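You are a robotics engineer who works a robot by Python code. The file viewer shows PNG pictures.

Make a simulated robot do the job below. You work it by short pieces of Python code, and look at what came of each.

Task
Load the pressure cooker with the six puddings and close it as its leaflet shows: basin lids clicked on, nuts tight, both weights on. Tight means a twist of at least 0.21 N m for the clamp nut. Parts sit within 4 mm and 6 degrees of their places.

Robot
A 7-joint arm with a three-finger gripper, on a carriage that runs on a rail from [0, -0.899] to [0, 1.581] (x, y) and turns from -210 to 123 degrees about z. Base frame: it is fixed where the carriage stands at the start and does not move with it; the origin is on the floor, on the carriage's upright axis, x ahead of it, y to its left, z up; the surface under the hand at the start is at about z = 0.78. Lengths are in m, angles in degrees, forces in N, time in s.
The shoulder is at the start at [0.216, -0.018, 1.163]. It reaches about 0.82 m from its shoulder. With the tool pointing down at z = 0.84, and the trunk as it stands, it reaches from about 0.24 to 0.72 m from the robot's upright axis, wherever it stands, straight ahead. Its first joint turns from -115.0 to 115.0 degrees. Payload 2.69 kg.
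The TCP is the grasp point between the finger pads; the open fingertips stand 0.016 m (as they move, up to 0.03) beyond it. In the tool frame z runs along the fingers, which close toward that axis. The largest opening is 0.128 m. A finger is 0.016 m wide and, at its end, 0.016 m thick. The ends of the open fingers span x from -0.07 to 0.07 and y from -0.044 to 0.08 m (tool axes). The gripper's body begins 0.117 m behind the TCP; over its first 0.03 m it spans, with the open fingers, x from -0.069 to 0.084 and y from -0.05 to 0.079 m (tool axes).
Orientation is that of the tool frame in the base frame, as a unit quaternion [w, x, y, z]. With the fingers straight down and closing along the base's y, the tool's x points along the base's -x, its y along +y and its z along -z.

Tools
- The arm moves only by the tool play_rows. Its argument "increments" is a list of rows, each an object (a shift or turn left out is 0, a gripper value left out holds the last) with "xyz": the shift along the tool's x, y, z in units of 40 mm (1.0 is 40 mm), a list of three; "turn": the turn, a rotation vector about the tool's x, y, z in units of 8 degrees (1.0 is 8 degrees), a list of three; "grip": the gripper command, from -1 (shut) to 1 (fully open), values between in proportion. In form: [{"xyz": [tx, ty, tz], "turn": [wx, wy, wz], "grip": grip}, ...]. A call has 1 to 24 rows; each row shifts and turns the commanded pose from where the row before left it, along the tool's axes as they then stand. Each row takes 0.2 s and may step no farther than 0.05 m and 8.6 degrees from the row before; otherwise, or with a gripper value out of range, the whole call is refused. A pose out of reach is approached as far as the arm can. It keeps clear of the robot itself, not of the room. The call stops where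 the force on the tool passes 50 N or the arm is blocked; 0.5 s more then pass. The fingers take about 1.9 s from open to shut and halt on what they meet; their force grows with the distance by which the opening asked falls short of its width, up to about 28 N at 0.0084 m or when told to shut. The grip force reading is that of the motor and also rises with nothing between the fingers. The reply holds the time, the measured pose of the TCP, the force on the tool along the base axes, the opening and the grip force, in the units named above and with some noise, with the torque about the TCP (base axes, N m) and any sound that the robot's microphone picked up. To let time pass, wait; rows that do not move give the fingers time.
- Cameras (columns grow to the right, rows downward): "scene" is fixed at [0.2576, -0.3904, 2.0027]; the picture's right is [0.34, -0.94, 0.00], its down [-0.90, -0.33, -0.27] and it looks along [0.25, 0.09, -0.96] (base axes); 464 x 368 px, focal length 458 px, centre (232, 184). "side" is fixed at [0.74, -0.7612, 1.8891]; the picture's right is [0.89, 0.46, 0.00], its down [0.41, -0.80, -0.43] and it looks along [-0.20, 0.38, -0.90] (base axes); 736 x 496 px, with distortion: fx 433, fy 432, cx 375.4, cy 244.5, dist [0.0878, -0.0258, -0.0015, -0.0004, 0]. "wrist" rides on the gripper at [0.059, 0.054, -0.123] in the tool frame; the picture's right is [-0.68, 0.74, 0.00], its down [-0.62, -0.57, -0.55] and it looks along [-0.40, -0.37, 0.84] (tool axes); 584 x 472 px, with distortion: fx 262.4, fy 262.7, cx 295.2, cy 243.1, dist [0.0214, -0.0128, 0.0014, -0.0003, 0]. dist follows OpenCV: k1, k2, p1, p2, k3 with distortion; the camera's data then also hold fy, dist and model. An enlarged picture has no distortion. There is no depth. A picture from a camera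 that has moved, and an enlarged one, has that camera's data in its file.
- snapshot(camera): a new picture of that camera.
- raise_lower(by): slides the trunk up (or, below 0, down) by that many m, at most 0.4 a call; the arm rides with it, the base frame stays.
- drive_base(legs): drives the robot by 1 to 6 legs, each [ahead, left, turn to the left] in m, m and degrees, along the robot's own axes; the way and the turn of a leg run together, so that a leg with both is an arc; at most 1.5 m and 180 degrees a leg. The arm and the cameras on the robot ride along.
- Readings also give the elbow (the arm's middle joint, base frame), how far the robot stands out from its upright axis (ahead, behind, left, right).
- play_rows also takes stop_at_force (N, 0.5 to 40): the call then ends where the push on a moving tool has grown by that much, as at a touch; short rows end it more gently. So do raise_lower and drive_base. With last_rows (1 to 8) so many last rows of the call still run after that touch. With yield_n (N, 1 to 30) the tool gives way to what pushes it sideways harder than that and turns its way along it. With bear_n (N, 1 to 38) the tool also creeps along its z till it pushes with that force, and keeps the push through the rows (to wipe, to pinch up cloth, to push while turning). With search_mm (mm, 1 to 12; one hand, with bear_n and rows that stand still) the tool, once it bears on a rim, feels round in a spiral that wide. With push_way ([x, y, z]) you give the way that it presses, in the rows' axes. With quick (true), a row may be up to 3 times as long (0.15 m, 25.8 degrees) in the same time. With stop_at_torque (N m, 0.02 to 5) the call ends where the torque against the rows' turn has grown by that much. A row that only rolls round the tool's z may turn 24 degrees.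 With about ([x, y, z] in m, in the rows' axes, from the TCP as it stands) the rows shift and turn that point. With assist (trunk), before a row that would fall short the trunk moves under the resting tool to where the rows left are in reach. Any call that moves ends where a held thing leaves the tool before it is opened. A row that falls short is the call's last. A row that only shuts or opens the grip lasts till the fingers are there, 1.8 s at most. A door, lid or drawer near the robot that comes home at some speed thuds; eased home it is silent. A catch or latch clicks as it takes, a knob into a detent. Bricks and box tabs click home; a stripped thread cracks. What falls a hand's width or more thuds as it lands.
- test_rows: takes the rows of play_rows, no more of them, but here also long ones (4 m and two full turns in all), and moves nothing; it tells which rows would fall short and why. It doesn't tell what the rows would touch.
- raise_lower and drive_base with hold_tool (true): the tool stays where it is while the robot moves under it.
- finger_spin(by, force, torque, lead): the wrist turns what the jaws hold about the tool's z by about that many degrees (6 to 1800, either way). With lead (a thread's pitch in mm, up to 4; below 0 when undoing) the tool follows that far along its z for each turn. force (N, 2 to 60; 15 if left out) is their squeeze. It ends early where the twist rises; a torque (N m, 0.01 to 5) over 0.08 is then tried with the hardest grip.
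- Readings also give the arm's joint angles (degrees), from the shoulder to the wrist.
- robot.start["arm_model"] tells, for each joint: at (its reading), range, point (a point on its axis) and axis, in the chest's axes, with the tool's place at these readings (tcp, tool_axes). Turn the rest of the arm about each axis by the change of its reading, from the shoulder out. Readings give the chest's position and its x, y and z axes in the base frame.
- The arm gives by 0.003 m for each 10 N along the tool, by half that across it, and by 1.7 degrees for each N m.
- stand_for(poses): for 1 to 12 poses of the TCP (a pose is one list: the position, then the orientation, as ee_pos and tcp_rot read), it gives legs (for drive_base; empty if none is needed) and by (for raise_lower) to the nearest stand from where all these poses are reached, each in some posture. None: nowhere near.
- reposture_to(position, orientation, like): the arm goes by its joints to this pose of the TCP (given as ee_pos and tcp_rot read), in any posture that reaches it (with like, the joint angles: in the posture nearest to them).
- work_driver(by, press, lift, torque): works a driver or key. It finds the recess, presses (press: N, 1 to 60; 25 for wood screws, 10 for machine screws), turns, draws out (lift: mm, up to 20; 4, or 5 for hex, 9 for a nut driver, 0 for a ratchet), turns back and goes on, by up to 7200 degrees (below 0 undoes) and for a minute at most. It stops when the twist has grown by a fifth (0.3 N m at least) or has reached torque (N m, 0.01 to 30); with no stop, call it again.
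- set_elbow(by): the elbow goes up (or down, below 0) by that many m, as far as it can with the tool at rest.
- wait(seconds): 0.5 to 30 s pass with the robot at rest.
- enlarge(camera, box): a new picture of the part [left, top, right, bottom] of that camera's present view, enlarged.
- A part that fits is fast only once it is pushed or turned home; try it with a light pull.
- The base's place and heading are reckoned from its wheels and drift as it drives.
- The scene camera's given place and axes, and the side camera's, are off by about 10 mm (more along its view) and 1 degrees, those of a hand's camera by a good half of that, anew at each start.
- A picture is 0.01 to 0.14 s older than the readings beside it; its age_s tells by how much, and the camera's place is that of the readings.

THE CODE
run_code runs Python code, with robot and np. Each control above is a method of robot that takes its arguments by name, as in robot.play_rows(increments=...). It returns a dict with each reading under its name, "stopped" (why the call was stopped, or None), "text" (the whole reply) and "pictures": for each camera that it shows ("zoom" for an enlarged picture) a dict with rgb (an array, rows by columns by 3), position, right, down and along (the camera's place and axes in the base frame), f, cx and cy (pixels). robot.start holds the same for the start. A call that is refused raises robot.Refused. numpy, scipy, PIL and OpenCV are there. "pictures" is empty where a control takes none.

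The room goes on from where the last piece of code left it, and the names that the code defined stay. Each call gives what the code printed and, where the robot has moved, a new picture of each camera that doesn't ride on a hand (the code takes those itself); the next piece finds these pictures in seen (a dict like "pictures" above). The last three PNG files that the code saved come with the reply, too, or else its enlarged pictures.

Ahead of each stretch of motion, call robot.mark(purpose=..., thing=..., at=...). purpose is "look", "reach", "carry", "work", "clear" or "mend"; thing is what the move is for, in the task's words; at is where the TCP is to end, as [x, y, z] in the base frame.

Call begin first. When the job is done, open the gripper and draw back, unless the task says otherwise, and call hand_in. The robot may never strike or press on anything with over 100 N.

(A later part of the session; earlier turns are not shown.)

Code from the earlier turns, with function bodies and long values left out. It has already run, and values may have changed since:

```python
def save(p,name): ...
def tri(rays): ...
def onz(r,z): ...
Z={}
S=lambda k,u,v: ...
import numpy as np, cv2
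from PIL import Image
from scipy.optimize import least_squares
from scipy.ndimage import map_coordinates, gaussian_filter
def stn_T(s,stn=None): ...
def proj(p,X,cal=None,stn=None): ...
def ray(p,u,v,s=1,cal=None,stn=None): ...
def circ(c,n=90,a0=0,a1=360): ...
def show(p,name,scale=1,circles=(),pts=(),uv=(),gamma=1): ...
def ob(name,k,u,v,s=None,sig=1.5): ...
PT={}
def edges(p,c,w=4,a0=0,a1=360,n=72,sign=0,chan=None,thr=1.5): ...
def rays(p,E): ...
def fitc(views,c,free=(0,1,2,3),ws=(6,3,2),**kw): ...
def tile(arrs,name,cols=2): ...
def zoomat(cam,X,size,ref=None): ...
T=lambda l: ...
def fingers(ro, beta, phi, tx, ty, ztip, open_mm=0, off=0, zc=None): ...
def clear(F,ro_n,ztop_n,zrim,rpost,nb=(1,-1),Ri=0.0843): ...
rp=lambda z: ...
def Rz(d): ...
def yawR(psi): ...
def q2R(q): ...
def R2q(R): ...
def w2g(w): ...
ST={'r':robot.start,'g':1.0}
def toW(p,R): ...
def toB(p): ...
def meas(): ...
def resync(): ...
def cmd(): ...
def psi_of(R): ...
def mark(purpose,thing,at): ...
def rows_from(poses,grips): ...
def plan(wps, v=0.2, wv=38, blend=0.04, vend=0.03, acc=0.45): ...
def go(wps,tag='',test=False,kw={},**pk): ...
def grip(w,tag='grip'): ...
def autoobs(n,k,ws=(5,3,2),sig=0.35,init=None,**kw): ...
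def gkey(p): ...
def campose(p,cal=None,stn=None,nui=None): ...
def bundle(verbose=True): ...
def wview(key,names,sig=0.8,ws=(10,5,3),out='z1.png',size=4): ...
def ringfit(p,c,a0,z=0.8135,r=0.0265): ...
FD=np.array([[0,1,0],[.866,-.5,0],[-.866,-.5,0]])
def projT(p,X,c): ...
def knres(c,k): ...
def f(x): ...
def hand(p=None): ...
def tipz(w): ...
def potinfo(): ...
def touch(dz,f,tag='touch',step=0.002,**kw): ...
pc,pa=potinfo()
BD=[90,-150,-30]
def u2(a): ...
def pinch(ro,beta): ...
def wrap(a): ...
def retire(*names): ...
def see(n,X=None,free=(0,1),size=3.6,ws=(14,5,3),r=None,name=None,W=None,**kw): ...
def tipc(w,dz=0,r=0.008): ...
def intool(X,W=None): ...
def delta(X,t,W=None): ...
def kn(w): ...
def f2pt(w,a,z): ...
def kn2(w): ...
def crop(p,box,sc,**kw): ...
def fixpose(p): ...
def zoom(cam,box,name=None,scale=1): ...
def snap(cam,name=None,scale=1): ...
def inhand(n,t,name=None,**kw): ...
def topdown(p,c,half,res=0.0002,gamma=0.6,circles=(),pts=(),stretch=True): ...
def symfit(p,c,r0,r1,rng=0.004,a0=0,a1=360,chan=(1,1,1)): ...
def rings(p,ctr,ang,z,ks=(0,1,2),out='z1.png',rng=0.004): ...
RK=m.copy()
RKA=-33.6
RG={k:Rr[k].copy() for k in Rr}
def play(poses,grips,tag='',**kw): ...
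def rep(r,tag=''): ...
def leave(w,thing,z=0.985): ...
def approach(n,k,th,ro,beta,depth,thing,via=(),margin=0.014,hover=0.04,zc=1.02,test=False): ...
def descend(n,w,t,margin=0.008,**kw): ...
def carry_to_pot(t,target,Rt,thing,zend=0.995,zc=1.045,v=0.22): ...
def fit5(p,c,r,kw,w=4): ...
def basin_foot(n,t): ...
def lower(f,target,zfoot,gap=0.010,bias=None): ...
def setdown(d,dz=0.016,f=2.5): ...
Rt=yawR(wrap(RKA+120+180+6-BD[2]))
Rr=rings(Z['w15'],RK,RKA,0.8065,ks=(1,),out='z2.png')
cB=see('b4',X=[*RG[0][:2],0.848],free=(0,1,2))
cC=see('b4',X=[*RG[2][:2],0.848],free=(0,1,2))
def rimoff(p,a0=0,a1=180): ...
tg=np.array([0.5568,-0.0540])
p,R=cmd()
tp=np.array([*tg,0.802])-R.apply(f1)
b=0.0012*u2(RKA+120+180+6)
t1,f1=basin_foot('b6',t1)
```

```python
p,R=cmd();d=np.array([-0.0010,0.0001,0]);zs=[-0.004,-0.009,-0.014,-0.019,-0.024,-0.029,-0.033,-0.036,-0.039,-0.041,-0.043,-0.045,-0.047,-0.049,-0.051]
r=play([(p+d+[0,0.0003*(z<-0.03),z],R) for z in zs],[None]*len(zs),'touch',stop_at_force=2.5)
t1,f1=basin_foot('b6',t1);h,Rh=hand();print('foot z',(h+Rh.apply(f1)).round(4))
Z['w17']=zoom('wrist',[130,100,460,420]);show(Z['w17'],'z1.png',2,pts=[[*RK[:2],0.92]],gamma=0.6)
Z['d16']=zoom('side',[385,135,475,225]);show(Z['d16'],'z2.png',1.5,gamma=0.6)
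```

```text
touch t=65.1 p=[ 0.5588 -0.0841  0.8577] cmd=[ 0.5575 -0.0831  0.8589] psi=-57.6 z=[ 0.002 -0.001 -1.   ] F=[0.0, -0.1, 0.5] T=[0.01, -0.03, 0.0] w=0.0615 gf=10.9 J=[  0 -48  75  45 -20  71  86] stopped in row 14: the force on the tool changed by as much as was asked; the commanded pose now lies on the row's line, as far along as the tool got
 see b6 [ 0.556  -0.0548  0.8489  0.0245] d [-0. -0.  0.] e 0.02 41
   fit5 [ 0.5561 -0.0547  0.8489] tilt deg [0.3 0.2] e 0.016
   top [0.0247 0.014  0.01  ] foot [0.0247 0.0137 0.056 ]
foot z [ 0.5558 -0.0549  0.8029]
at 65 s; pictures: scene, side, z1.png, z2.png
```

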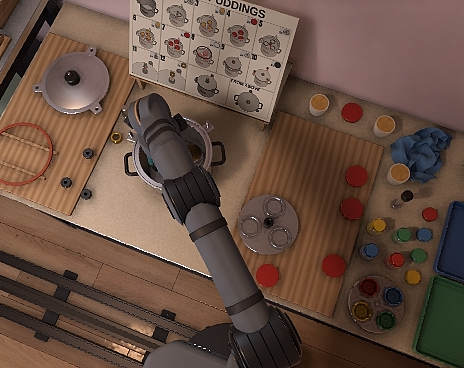

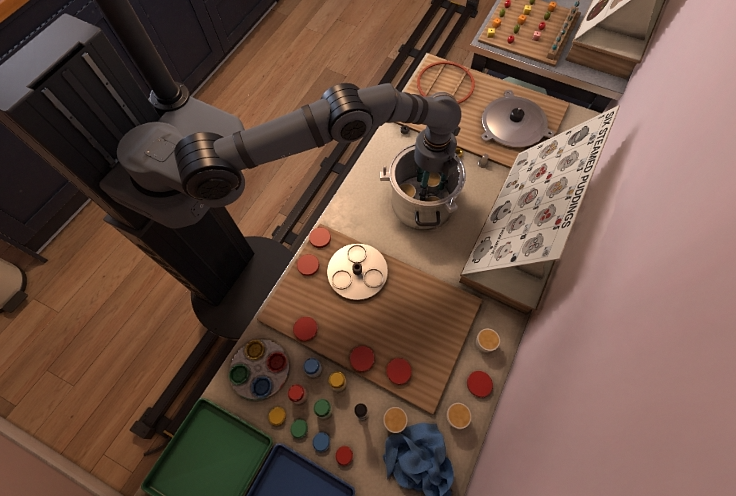

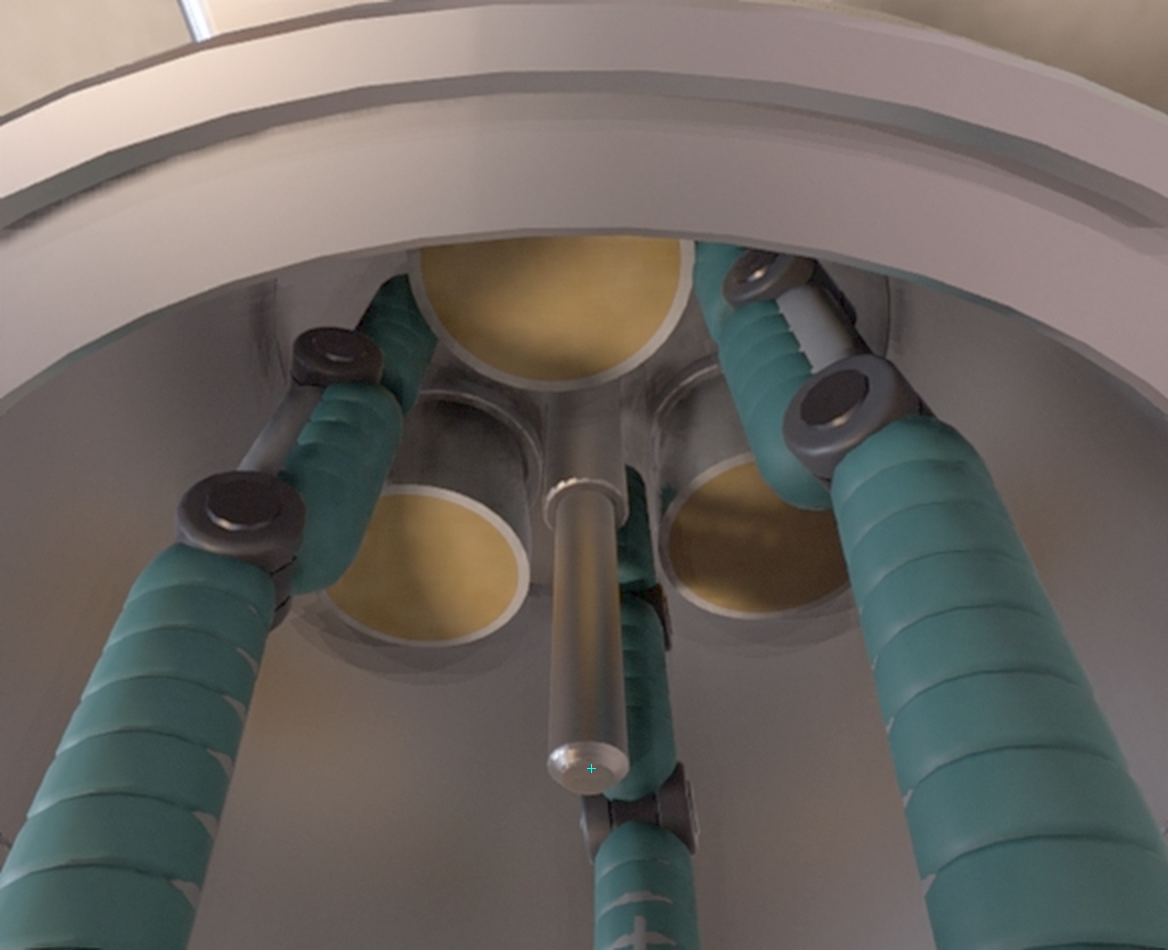

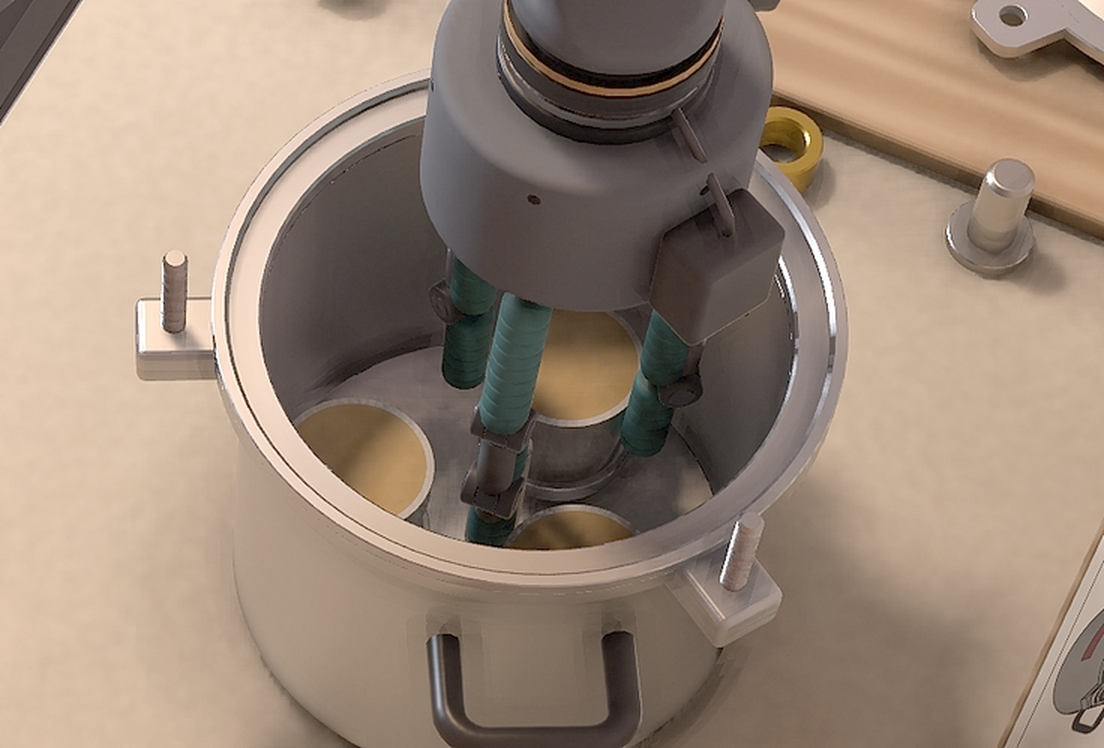

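```python
lib10=r'''
def cyl_sil(p,c,n,r,hh):
    n=np.asarray(n,float);a=np.cross(n,[0,1,0]);a/=np.linalg.norm(a);b=np.cross(n,a);t=np.linspace(0,2*np.pi,120,endpoint=False)[:,None]
    ring=r*(np.cos(t)*a+np.sin(t)*b);Q=np.vstack([proj(p,c+ring-0.0007*n),proj(p,c+ring-hh*n)]).astype(np.float32)
    H=cv2.convexHull(Q)[:,0].astype(float);H=np.vstack([H,H[:1]]);s=np.r_[0,np.cumsum(np.linalg.norm(np.diff(H,axis=0),axis=1))]
    u=np.linspace(0,s[-1],140,endpoint=False);f=lambda u:np.c_[np.interp(u%s[-1],s,H[:,0]),np.interp(u%s[-1],s,H[:,1])]
    P=f(u);T=f(u+3)-f(u-3);T/=np.linalg.norm(T,axis=1)[:,None];N=np.c_[T[:,1],-T[:,0]];N*=np.sign(np.sum(N*(P-P.mean(0)),1))[:,None];return P,N
def sil_edges(p,P,N,w,g,thr):
    s=np.arange(-w,w+.01,0.25);out=[]
    for q,nn in zip(P,N):
        xy=q+s[:,None]*nn
        if xy.min()<1 or xy[:,0].max()>g.shape[1]-2 or xy[:,1].max()>g.shape[0]-2: continue
        pr=map_coordinates(g,[xy[:,1],xy[:,0]],order=1);m=gaussian_filter(-np.gradient(pr,0.25),2);i=int(np.argmax(m))
        if 0<i<len(s)-1 and m[i]>thr: out.append(xy[i])
    return np.array(out).reshape(-1,2)
def redness(p):
    a=gaussian_filter(p['rgb'].astype(float),(0.7,0.7,0));return np.clip((a[...,0]-a[...,1])/(a[...,0]+a[...,1]+8),0.16,1)
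def fitcyl(p,c,r=0.030,hh=0.012,free=(0,1,2),ws=(20,8,4),g=None,thr=0.03,n0=(0,0)):
    g=redness(p) if g is None else g;x=np.r_[c[:3],n0,r,hh]
    for it,w in enumerate(ws):
        fr=[i for i in free if it>0 or i<2];nv=lambda x:np.array([x[3],x[4],1])/np.linalg.norm([x[3],x[4],1])
        P,N=cyl_sil(p,x[:3],nv(x),x[5],x[6]);E=sil_edges(p,P,N,w,g,thr);o,d=rays(p,E)
        def res(y):
            z=x.copy();z[fr]=y;n=nv(z);oo=o-z[:3];dn=d@n;on=oo@n;op=oo-on*n;dp=d-dn[:,None]*n
            ts=-(dp@op)/np.sum(dp*dp,1);ta=(-0.0007-on)/dn;tb=(-z[6]-on)/dn;t=np.clip(ts,np.minimum(ta,tb),np.maximum(ta,tb))
            return (np.linalg.norm(op+t[:,None]*dp,axis=1)-z[5])*1000
        s=least_squares(res,x[fr],loss='cauchy',f_scale=0.5 if it==0 else 0.1,x_scale=np.array([.001]*3+[.02]*2+[.001]*2)[fr]);x[fr]=s.x
    P,N=cyl_sil(p,x[:3],nv(x),x[5],x[6]);ST['img']=show(p,None,1.5,uv=P[::2],gamma=0.7)
    print('  cyl',x[:3].round(4),'d',((x[:3]-c[:3])*1000).round(1),'tilt',np.degrees(x[3:5]).round(1),'r,h',x[5:].round(4),'e',np.median(np.abs(s.fun)).round(3),len(E));return x
def seelid(X,name=None,size=0.11,**kw):
    p=zoomat('wrist',X[:3],size);ST['last']=p;x=fitcyl(p,np.array(X[:3]),**kw)
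    if name: Image.fromarray(ST['img']).save(name)
    return x
'''
open('lib10.py','w').write(lib10);exec(lib10)
leave(0.066,'pudding basin')
RLe=0.0297
wl,tl=approach('l4',0,RKA-120+180,RLe,-6,0.011,'basin lid',hover=0.03)
x=seelid(PT['l4'],'z1.png',free=(0,1,2,6));print(wl,tl,intool(x).round(4))
Z['s18']=zoom('scene',[135,118,213,190]);show(Z['s18'],'z2.png',2,gamma=0.7)
```

```text
grip t=65.7 p=[ 0.5586 -0.0837  0.8565] cmd=[ 0.5575 -0.0831  0.8589] psi=-57.6 z=[ 0.002 -0.001 -1.   ] F=[-0.3, 0.4, 0.9] T=[0.03, 0.04, 0.0] w=0.0659 gf=0.0 J=[  0 -48  75  45 -20  71  86] mean force: [0.19, 0.25, 0.39]
 t=67.0 p=[ 0.557  -0.0837  0.9488] cmd=[ 0.5575 -0.0831  0.95  ] psi=-57.5 z=[ 0.004 -0.    -1.   ] F=[-0.5, 0.2, -0.5] T=[0.01, 0.02, -0.01] w=0.0659 gf=0.1 J=[ -1 -46  63  48 -23  81  82] 
 t=70.8 p=[ 0.4725 -0.583   0.847 ] cmd=[ 0.4735 -0.5815  0.8496] psi=-63.7 z=[-0.001 -0.002 -1.   ] F=[0.9, 0.4, 0.1] T=[0.0, -0.03, 0.02] w=0.0849 gf=0.1 J=[ 73 -77  53 106  -7  25  62] 
  cyl [ 0.4513 -0.5872  0.8092] d [0.7 5.7 7.3] tilt [0. 0.] r,h [0.03   0.0082] e 0.06 137
0.0705874725880821 [ 0.         -0.02558759  0.01773163] [ 0.0048 -0.0224  0.0404]
at 71 s; pictures: scene, side, z1.png, z2.png
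```

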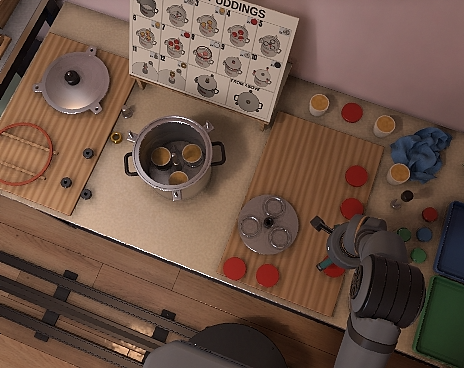

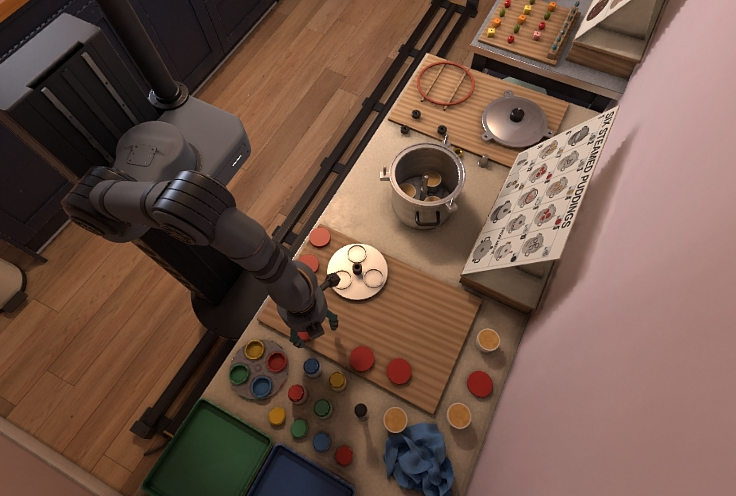

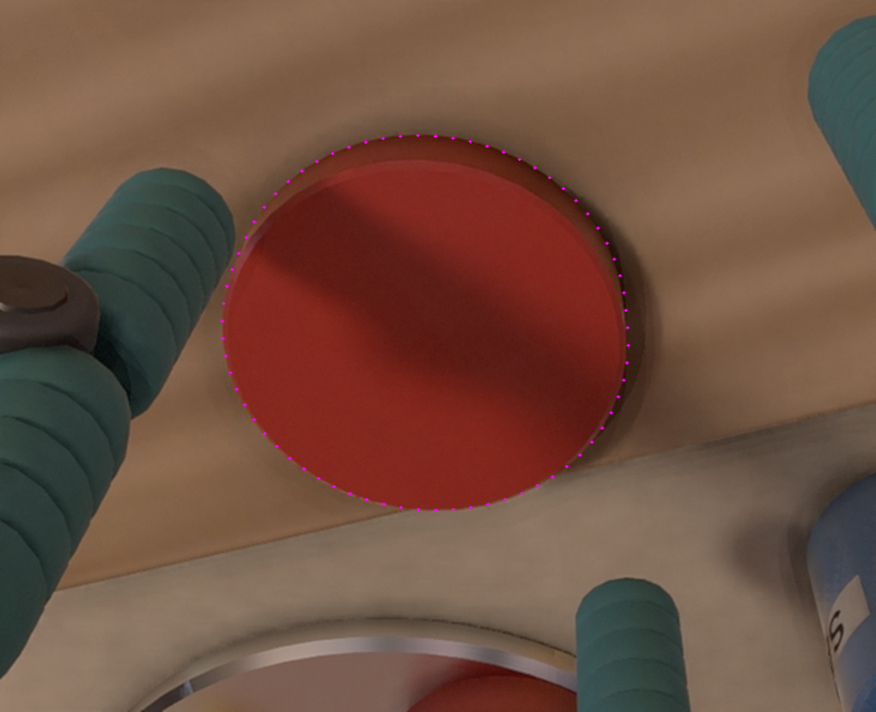

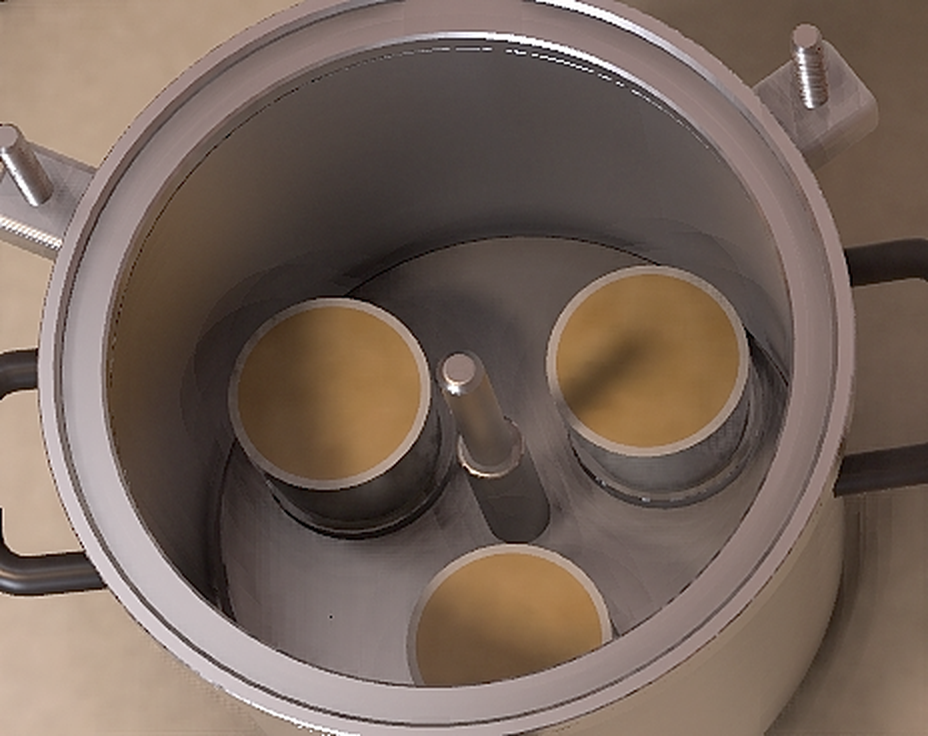

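```python
pl0=ST['last']
x=fitcyl(pl0,np.array([*x[:2],0.8035]),free=(0,1,5,6),hh=0.009)
RLv=x[5];HL=x[6]
wl,dl=pinch(0.0302,-6);tl=-dl*FD[0]+[0,0,tipz(wl)-0.009];print(wl,tl)
d=delta(x,tl);p,R=cmd();mark('reach','basin lid',p+d)
go([dict(p=p+d*[1,1,0.4],b=0.005),dict(p=p+d+[0,0,0.008],w=wl+0.008)],v=0.09)
r=touch(-0.02,2.0)
x2=seelid(x,'z1.png',r=RLv,hh=HL,free=(0,1,2));print(intool(x2).round(4),'tipz',tipz(ST['r']['grip_width']))
```

```text
cyl [ 0.4498 -0.5901  0.8035] d [-1.5 -2.9  0. ] tilt [0. 0.] r,h [0.031  0.0085] e 0.062 137
0.07173584755609379 [ 0.         -0.02592695  0.01961858]
 t=71.5 p=[ 0.4729 -0.5783  0.8288] cmd=[ 0.4731 -0.5786  0.8311] psi=-63.7 z=[-0.002 -0.003 -1.   ] F=[-0.2, -0.2, -0.3] T=[-0.03, 0.0, 0.0] w=0.0801 gf=0.0 J=[ 73 -78  56 105  -6  22  64] 
touch t=73.4 p=[ 0.4736 -0.5792  0.8189] cmd=[ 0.4731 -0.5786  0.8212] psi=-63.7 z=[-0.001 -0.002 -1.   ] F=[0.0, 0.3, 0.4] T=[0.02, -0.04, 0.0] w=0.0801 gf=0.2 J=[ 73 -77  57 104  -6  21  64] stopped in row 7: the force on the tool changed by as much as was asked; the commanded pose now lies on the row's line, as far along as the tool got
  cyl [ 0.4481 -0.5904  0.8032] d [-1.7 -0.3 -0.3] tilt [0. 0.] r,h [0.031  0.0085] e 0.082 136
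[ 0.0005 -0.0276  0.0181] tipz 0.027643266774567146
at 73 s; pictures: scene, side, z1.png
```

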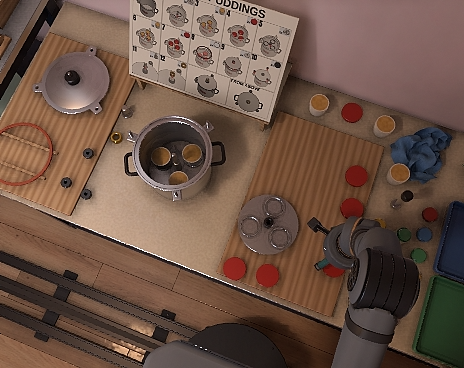

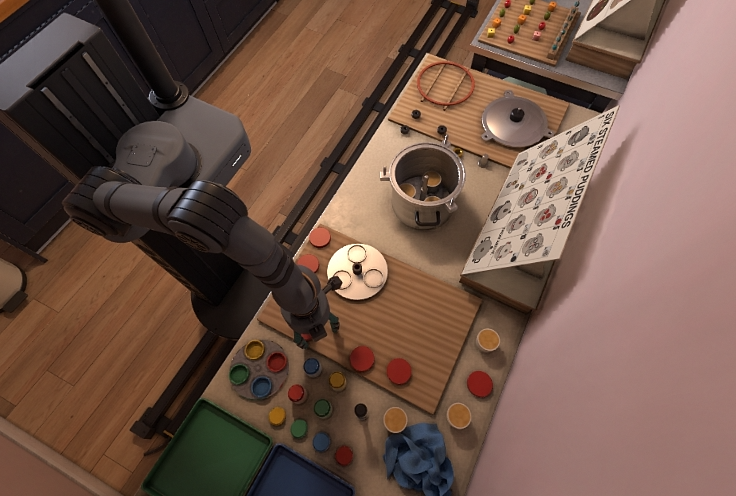

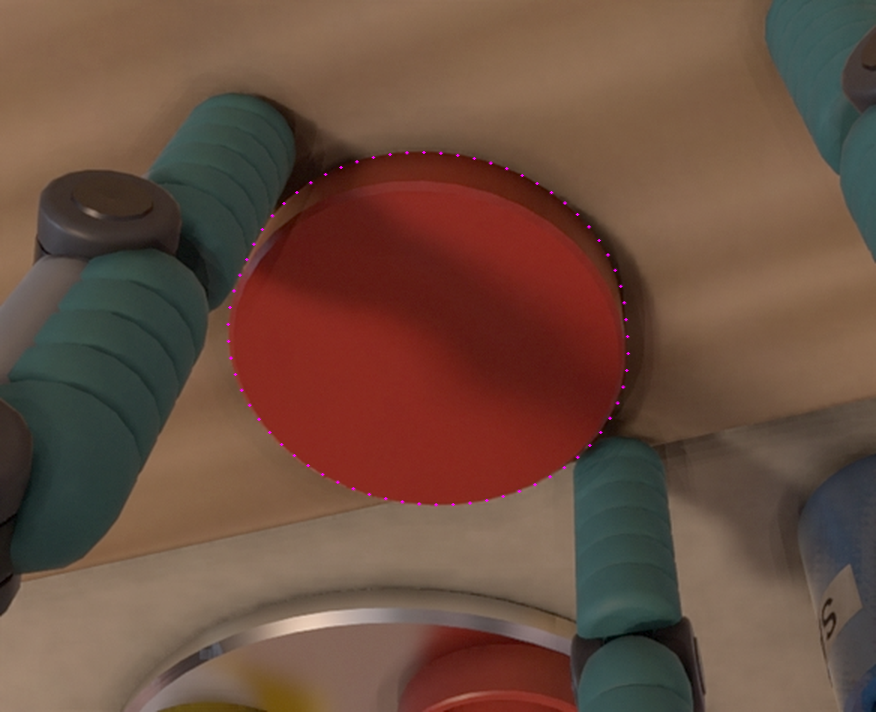

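```python
RLv=0.031;HL=0.0085
p,R=cmd();p2=p-0.0022*R.apply(FD[0])+[0,0,0.0006]
play([(p2,R)],[None]);grip(0.070)
def lid_in(t,name=None,**kw):
    h,Rh=hand();x=seelid(h+Rh.apply(t),name,r=RLv,hh=HL,**kw);t=intool(x);print('   in tool',t.round(4),'dc',np.hypot(*t[:2]).round(4));return t,x
t1,x=lid_in(intool(x2)+0.002*FD[0])
retire('l4')
mark('carry','basin lid',np.array([*RG[2][:2],0.850])-R.apply(t1))
p,R=cmd();go([dict(p=p+[0,0.003,0.025])],v=0.08)
t1,x=lid_in(t1,'z1.png',free=(0,1,2,3,4))
```

```text
t=73.9 p=[ 0.4715 -0.5796  0.8223] cmd=[ 0.4711 -0.5795  0.8218] psi=-63.6 z=[-0.    -0.004 -1.   ] F=[0.0, 0.2, 0.1] T=[0.03, 0.03, 0.0] w=0.0801 gf=0.2 J=[ 73 -78  57 105  -6  21  64] 
grip t=74.5 p=[ 0.4714 -0.5809  0.8209] cmd=[ 0.4711 -0.5795  0.8218] psi=-63.7 z=[-0.001 -0.006 -1.   ] F=[1.0, 0.0, 0.2] T=[0.03, 0.04, 0.01] w=0.0713 gf=4.6 J=[ 73 -78  57 105  -6  21  64] mean force: [0.01, -0.18, 0.09]
  cyl [ 0.4496 -0.5906  0.8024] d [-0.3 -1.1 -0.7] tilt [0. 0.] r,h [0.031  0.0085] e 0.076 122
   in tool [-0.0003 -0.0242  0.0194] dc 0.0242
 t=75.3 p=[ 0.4712 -0.5774  0.8459] cmd=[ 0.4711 -0.5765  0.8468] psi=-63.6 z=[ 0.003 -0.007 -1.   ] F=[0.3, -0.8, -0.3] T=[0.03, 0.01, 0.0] w=0.0713 gf=4.3 J=[ 73 -78  53 107  -7  24  63] 
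  cyl [ 0.4493 -0.5877  0.8265] d [-0.2 -0.1 -1. ] tilt [0.4 1.5] r,h [0.031  0.0085] e 0.072 115
   in tool [-0.0003 -0.0244  0.0203] dc 0.0244
at 75 s; pictures: scene, side, z1.png
```

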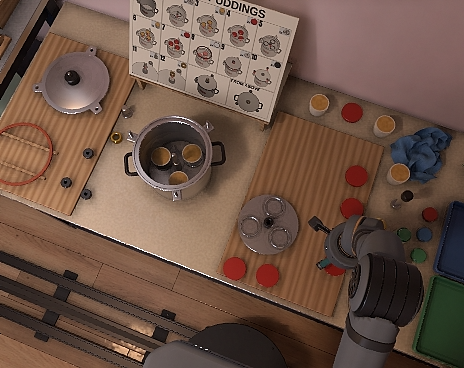

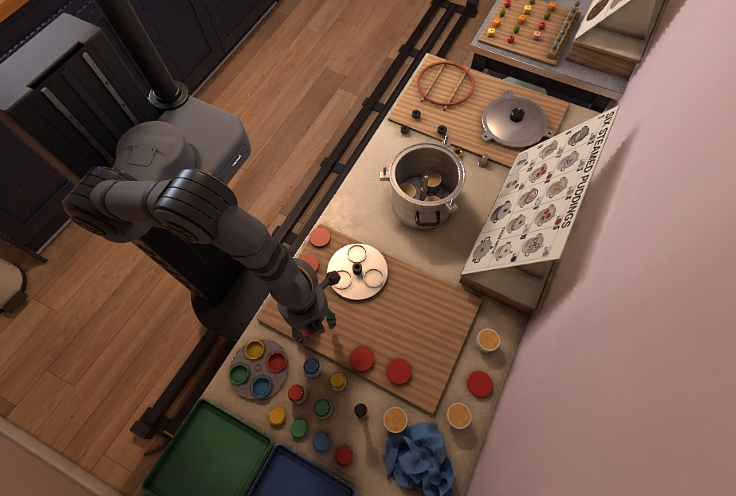

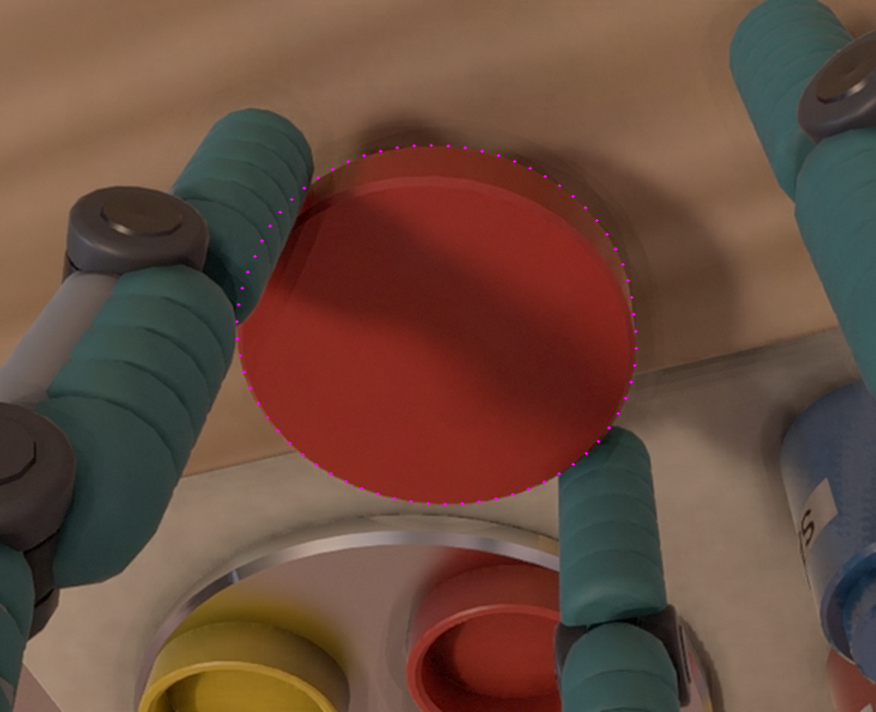

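```python
def sil_edges(p,P,N,w,g,thr):
    s=np.arange(-w,w+.01,0.25);out=[];a=p['rgb'].astype(float)
    for q,nn in zip(P,N):
        xy=q+s[:,None]*nn
        if xy.min()<9 or xy[:,0].max()>g.shape[1]-10 or xy[:,1].max()>g.shape[0]-10: continue
        pr=map_coordinates(g,[xy[:,1],xy[:,0]],order=1);m=gaussian_filter(-np.gradient(pr,0.25),2);i=int(np.argmax(m))
        if 0<i<len(s)-1 and m[i]>thr:
            o=(xy[i]+5*nn).astype(int);c=a[o[1]-1:o[1]+2,o[0]-1:o[0]+2].mean((0,1))
            if c[1]>c[0]*1.03: continue
            out.append(xy[i])
    ST['E']=np.array(out).reshape(-1,2);return ST['E']
pl=ST['last']
for fr in((0,1,2),(0,1,2,3,4)):
    x=fitcyl(pl,x[:3],r=RLv,hh=HL,free=fr,ws=(6,4,3));print(intool(x).round(4))
ct,e,E=fitc([(pl,)],[*x[:3],0.0302],free=(0,1),ws=(4,3),chan=[1,0,0]);print(ct.round(4),e)
a=topdown(pl,x[:3],0.04,res=0.0001,circles=[[*x[:3],0.030],[*x[:3],0.031]],pts=[x[:3]],gamma=0.8);Image.fromarray(a).save('z2.png')
show(pl,'z1.png',1.8,uv=ST['E'],gamma=0.7)
```

```text
cyl [ 0.4498 -0.5873  0.8278] d [0.5 0.4 1.3] tilt [0. 0.] r,h [0.031  0.0085] e 0.116 94
[-0.0002 -0.0239  0.019 ]
  cyl [ 0.4493 -0.5877  0.8264] d [-0.5 -0.4 -1.4] tilt [0.3 1.5] r,h [0.031  0.0085] e 0.06 98
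[-0.0003 -0.0245  0.0204]
[ 0.4498 -0.5881  0.8264  0.0302] 0.16383338128327096
at 75 s; pictures: z2.png, z1.png
```

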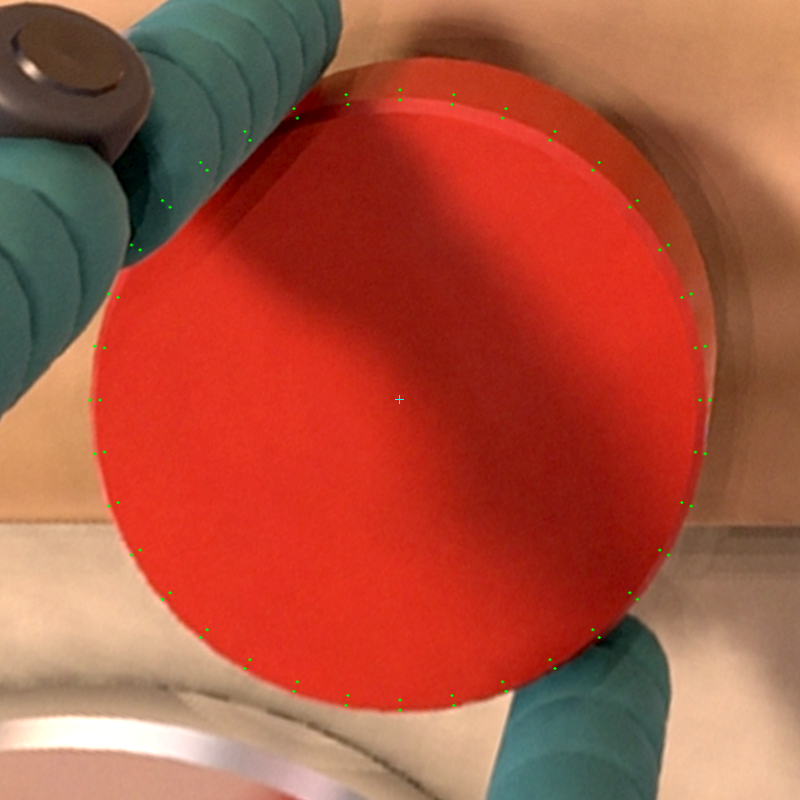

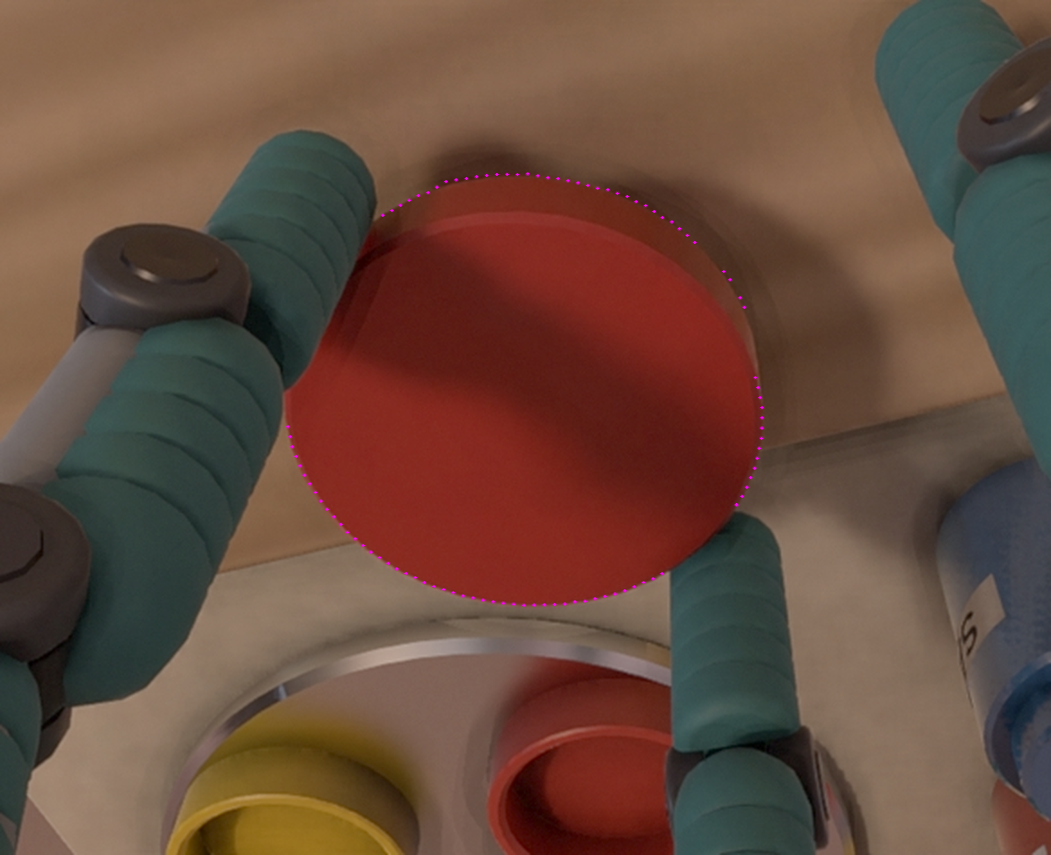

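```python
HL=0.0095
t1=np.array([-0.0003,-0.0243,0.020])
Rt=yawR(wrap(RKA-120+180-BD[0]))
tp=np.array([*RG[2][:2],0])-Rt.apply(t1);tp[2]=0;p,R=cmd()
go([dict(p=[p[0]+0.01,p[1]+0.08,1.02],b=0.08),dict(p=tp+[0,0,1.02],R=Rt,b=0.03),dict(p=tp+[0,0,0.96])],v=0.22)
t1,x=lid_in(t1,free=(0,1,2,3,4),ws=(8,4,3))
def basins(z=0.848,ks=(0,1,2),ctr=None):
    out={};A=[]
    for k in ks:
        try:
            c=see('b4',X=[*RG[k][:2],z],free=(0,1));out[k]=c;A.append(ST['img'])
        except Exception as ex: print(k,'fail')
    return out,A
B,A=basins()
Z['w19']=zoom('wrist',[130,40,460,350]);rimoff(Z['w19'],-10,190)
show(Z['w19'],'z1.png',2,pts=[[*RK[:2],0.92]],circles=list(B.values()),gamma=0.6)
```

```text
t=79.0 p=[ 0.5328 -0.1167  0.9577] cmd=[ 0.532  -0.1154  0.96  ] psi=-63.7 z=[-0.003 -0.008 -1.   ] F=[0.3, 0.4, -0.8] T=[0.0, 0.03, 0.03] w=0.0713 gf=3.8 J=[  9 -58  57  59 -21  75  92] 
  cyl [ 0.5098 -0.1274  0.9393] d [-0.5 -1.  -0.7] tilt [0.5 1.2] r,h [0.031  0.0095] e 0.064 102
   in tool [-0.0009 -0.0252  0.0207] dc 0.0252
 see b4 [ 0.5961 -0.1302  0.848   0.0245] d [0.  1.6 0. ] e 0.02 42
 see b4 [ 0.5576 -0.054   0.848   0.0245] d [-0.3  0.8  0. ] e 0.08 72
 see b4 [ 0.5105 -0.1257  0.848   0.0245] d [0.1 0.8 0. ] e 0.02 49
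 rim off [0.5 1.4] 0.22 37
at 79 s; pictures: scene, side, z1.png
```

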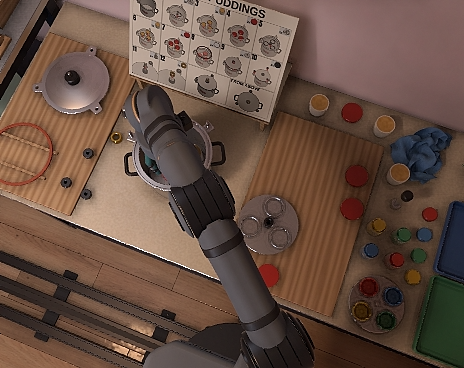

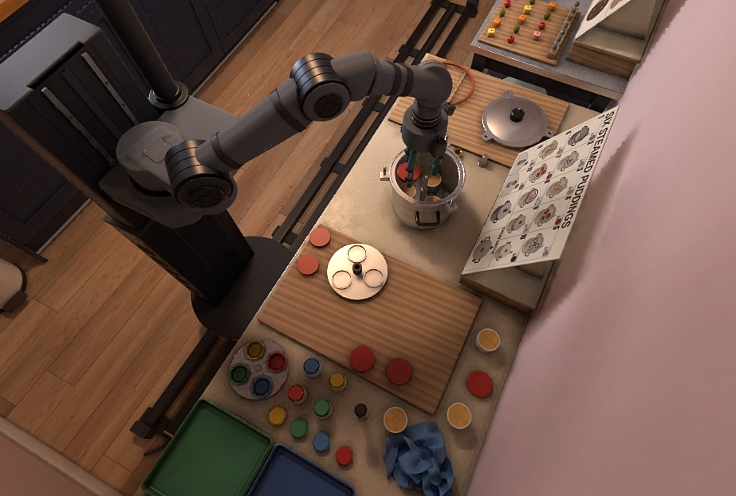

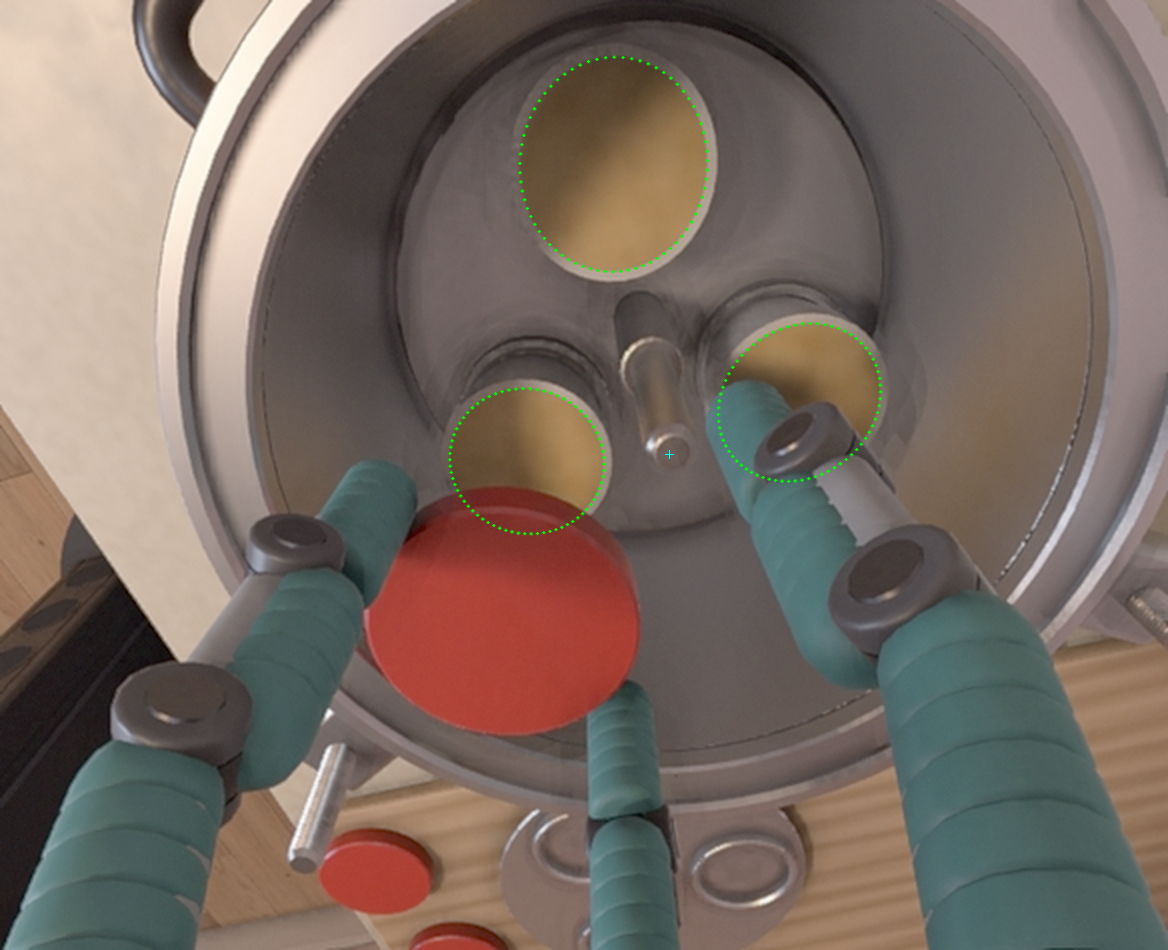

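```python
t1=np.array([-0.0005,-0.0248,0.0204]);p,R=cmd()
tp=np.array([*B[2][:2],0.848+HL+0.008])-R.apply(t1)
go([dict(p=[*tp[:2],p[2]-0.02],b=0.005),dict(p=tp)],v=0.11)
t2,x=lid_in(t1,free=(0,1,2,3,4),ws=(8,4,3),size=0.12);pl=ST['last']
B2={}
for k in(0,1):
    B2[k]=see('b4',X=B[k][:3],free=(0,1,2));print(k,((B2[k]-B[k])[:3]*1000).round(1))
show(pl,'z1.png',2,circles=[[*B[2][:3],0.027],[*B[2][:2],0.836,0.027],[*B[2][:2],0.8065,0.0262]],gamma=0.5)
Z['w20']=zoom('wrist',[130,60,460,370]);show(Z['w20'],'z2.png',2,pts=[[*RK[:2],0.92]],circles=list(B2.values()),gamma=0.6)
```

```text
t=80.6 p=[ 0.535  -0.1164  0.8837] cmd=[ 0.5325 -0.1142  0.8859] psi=-63.6 z=[-0.    -0.004 -1.   ] F=[0.4, -0.2, 0.1] T=[-0.02, -0.05, 0.02] w=0.0713 gf=3.3 J=[ 10 -59  66  58 -18  65  95] 
  cyl [ 0.5101 -0.1267  0.8643] d [-0.3 -1.  -1.2] tilt [-0.1  1.1] r,h [0.031  0.0095] e 0.057 94
   in tool [-0.0012 -0.0255  0.0216] dc 0.0256
 see b4 [ 0.5967 -0.1309  0.8483  0.0245] d [ 0.6 -0.6  0.3] e 0.09 19
0 [ 0.6 -0.6  0.3]
 see b4 [ 0.5554 -0.054   0.8497  0.0245] d [-2.2  0.   1.7] e 0.02 72
1 [-2.2  0.   1.7]
at 81 s; pictures: scene, side, z1.png, z2.png
```

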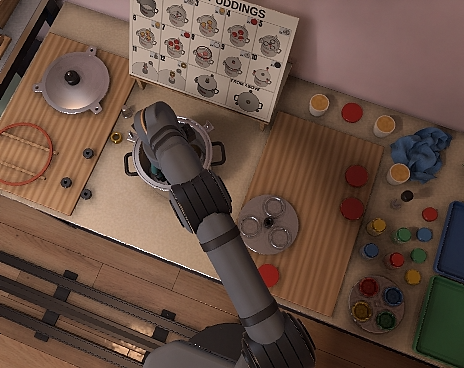

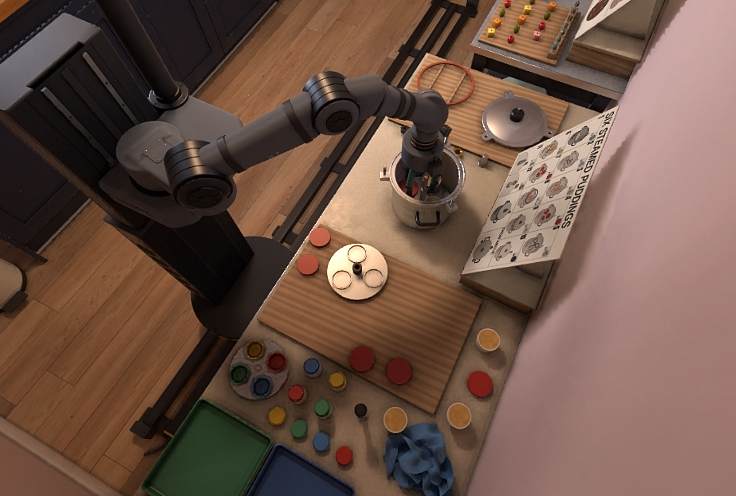

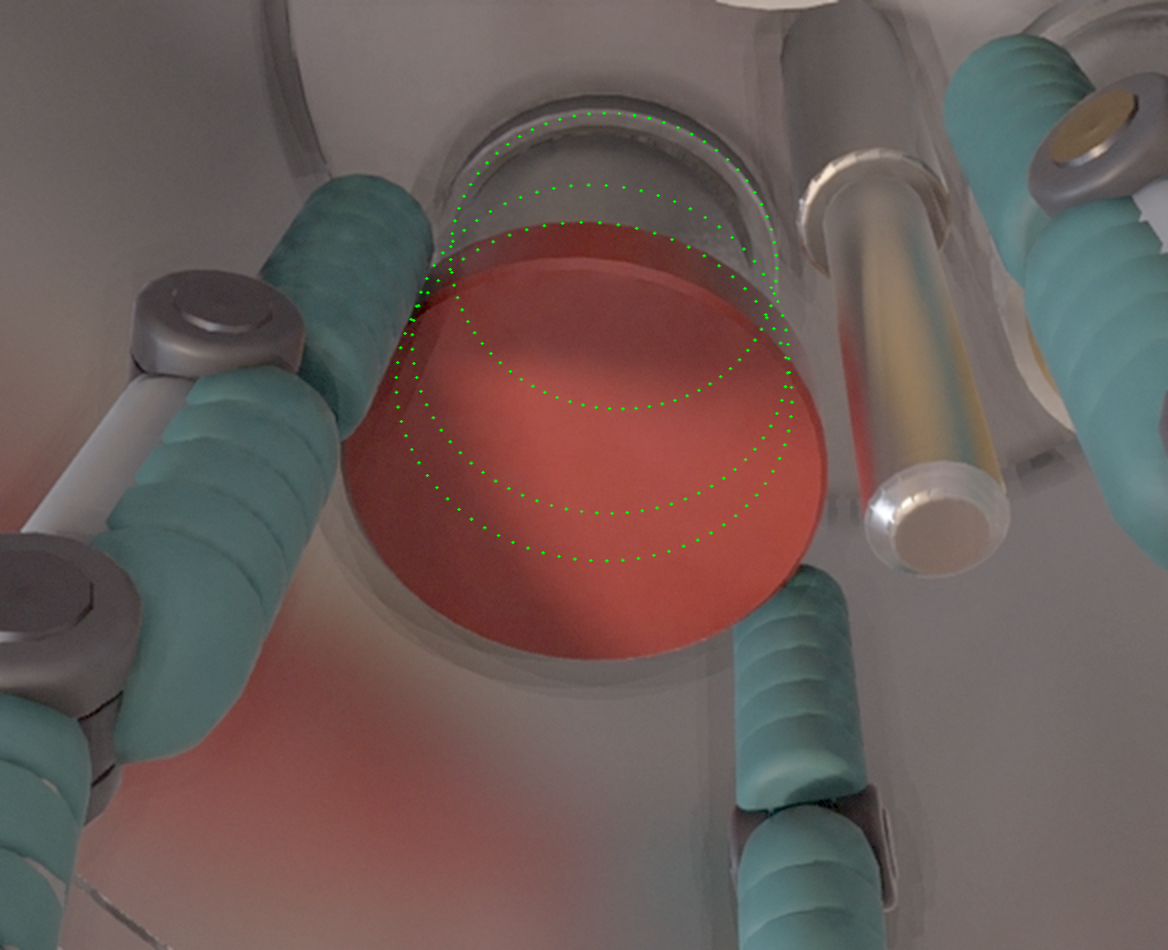

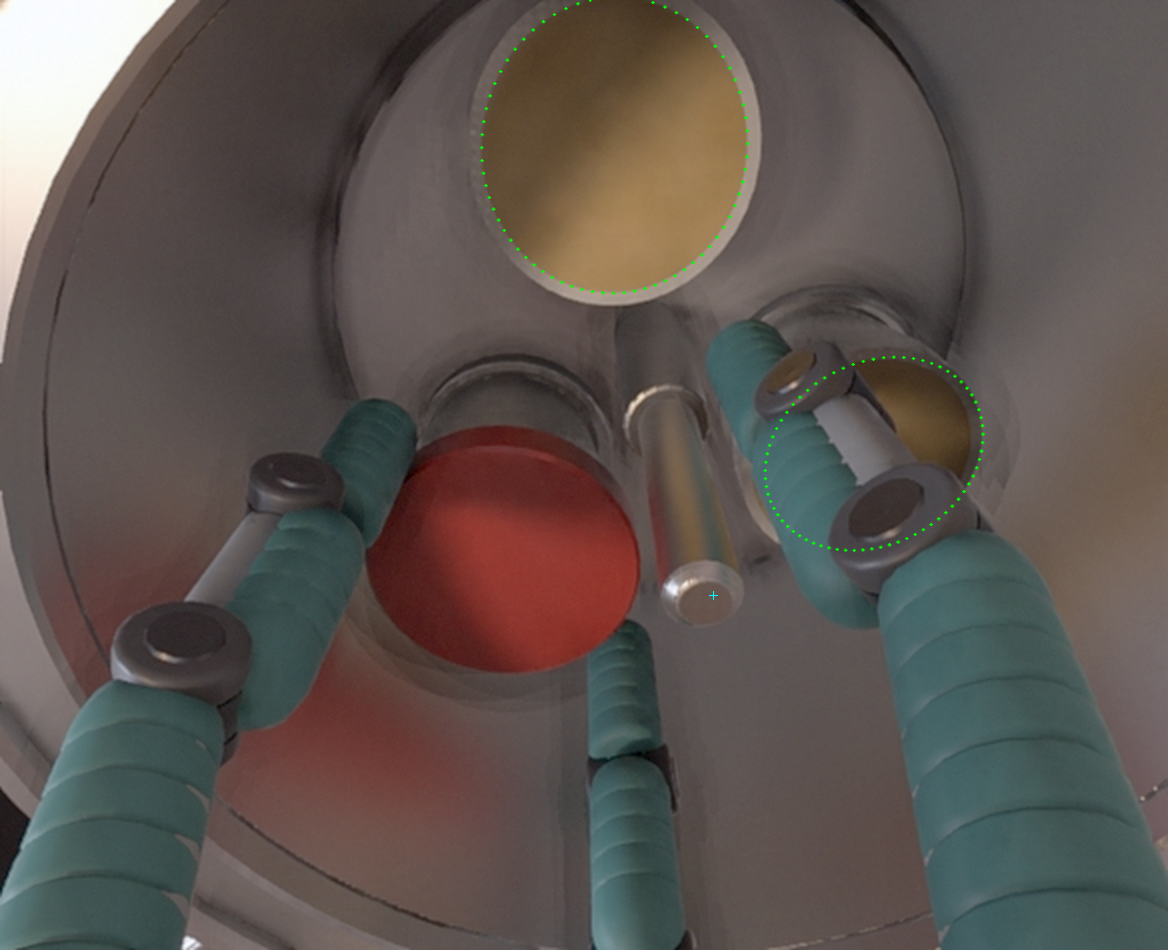

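```python
setdown([-0.0017,0.0003],dz=0.02,f=3)
t2,x=lid_in(t2,free=(0,1,2,3,4),ws=(8,4,3),size=0.12);pl=ST['last']
b1_=see('b4',X=B2[1][:3],free=(0,1,2));print('lid top over basin rim',x[2]-b1_[2],'lid rel',(x[:2]-b1_[:2]-(B[2][:2]-B[1][:2]))*1000)
show(pl,'z1.png',2,gamma=0.5)
Z['d21']=zoom('side',[385,135,475,225]);show(Z['d21'],'z2.png',1.5,gamma=0.6)
```

```text
touch t=82.6 p=[ 0.5329 -0.1141  0.8736] cmd=[ 0.5308 -0.1139  0.8758] psi=-63.6 z=[-0.    -0.004 -1.   ] F=[0.0, 0.2, -0.4] T=[-0.02, 0.0, 0.0] w=0.0713 gf=3.2 J=[ 10 -59  68  58 -17  64  96] stopped in row 8: the force on the tool changed by as much as was asked; the commanded pose now lies on the row's line, as far along as the tool got
  cyl [ 0.5083 -0.1263  0.8548] d [-0.1  0.1  0.6] tilt [0.3 2.3] r,h [0.031  0.0095] e 0.045 92
   in tool [-0.0011 -0.0256  0.021 ] dc 0.0256
 see b4 [ 0.5561 -0.0556  0.8494  0.0245] d [ 0.7 -1.6 -0.2] e 0.01 72
lid top over basin rim 0.005391243414212266 lid rel [-0.68123059  1.02975292]
at 83 s; pictures: scene, side, z1.png, z2.png
```

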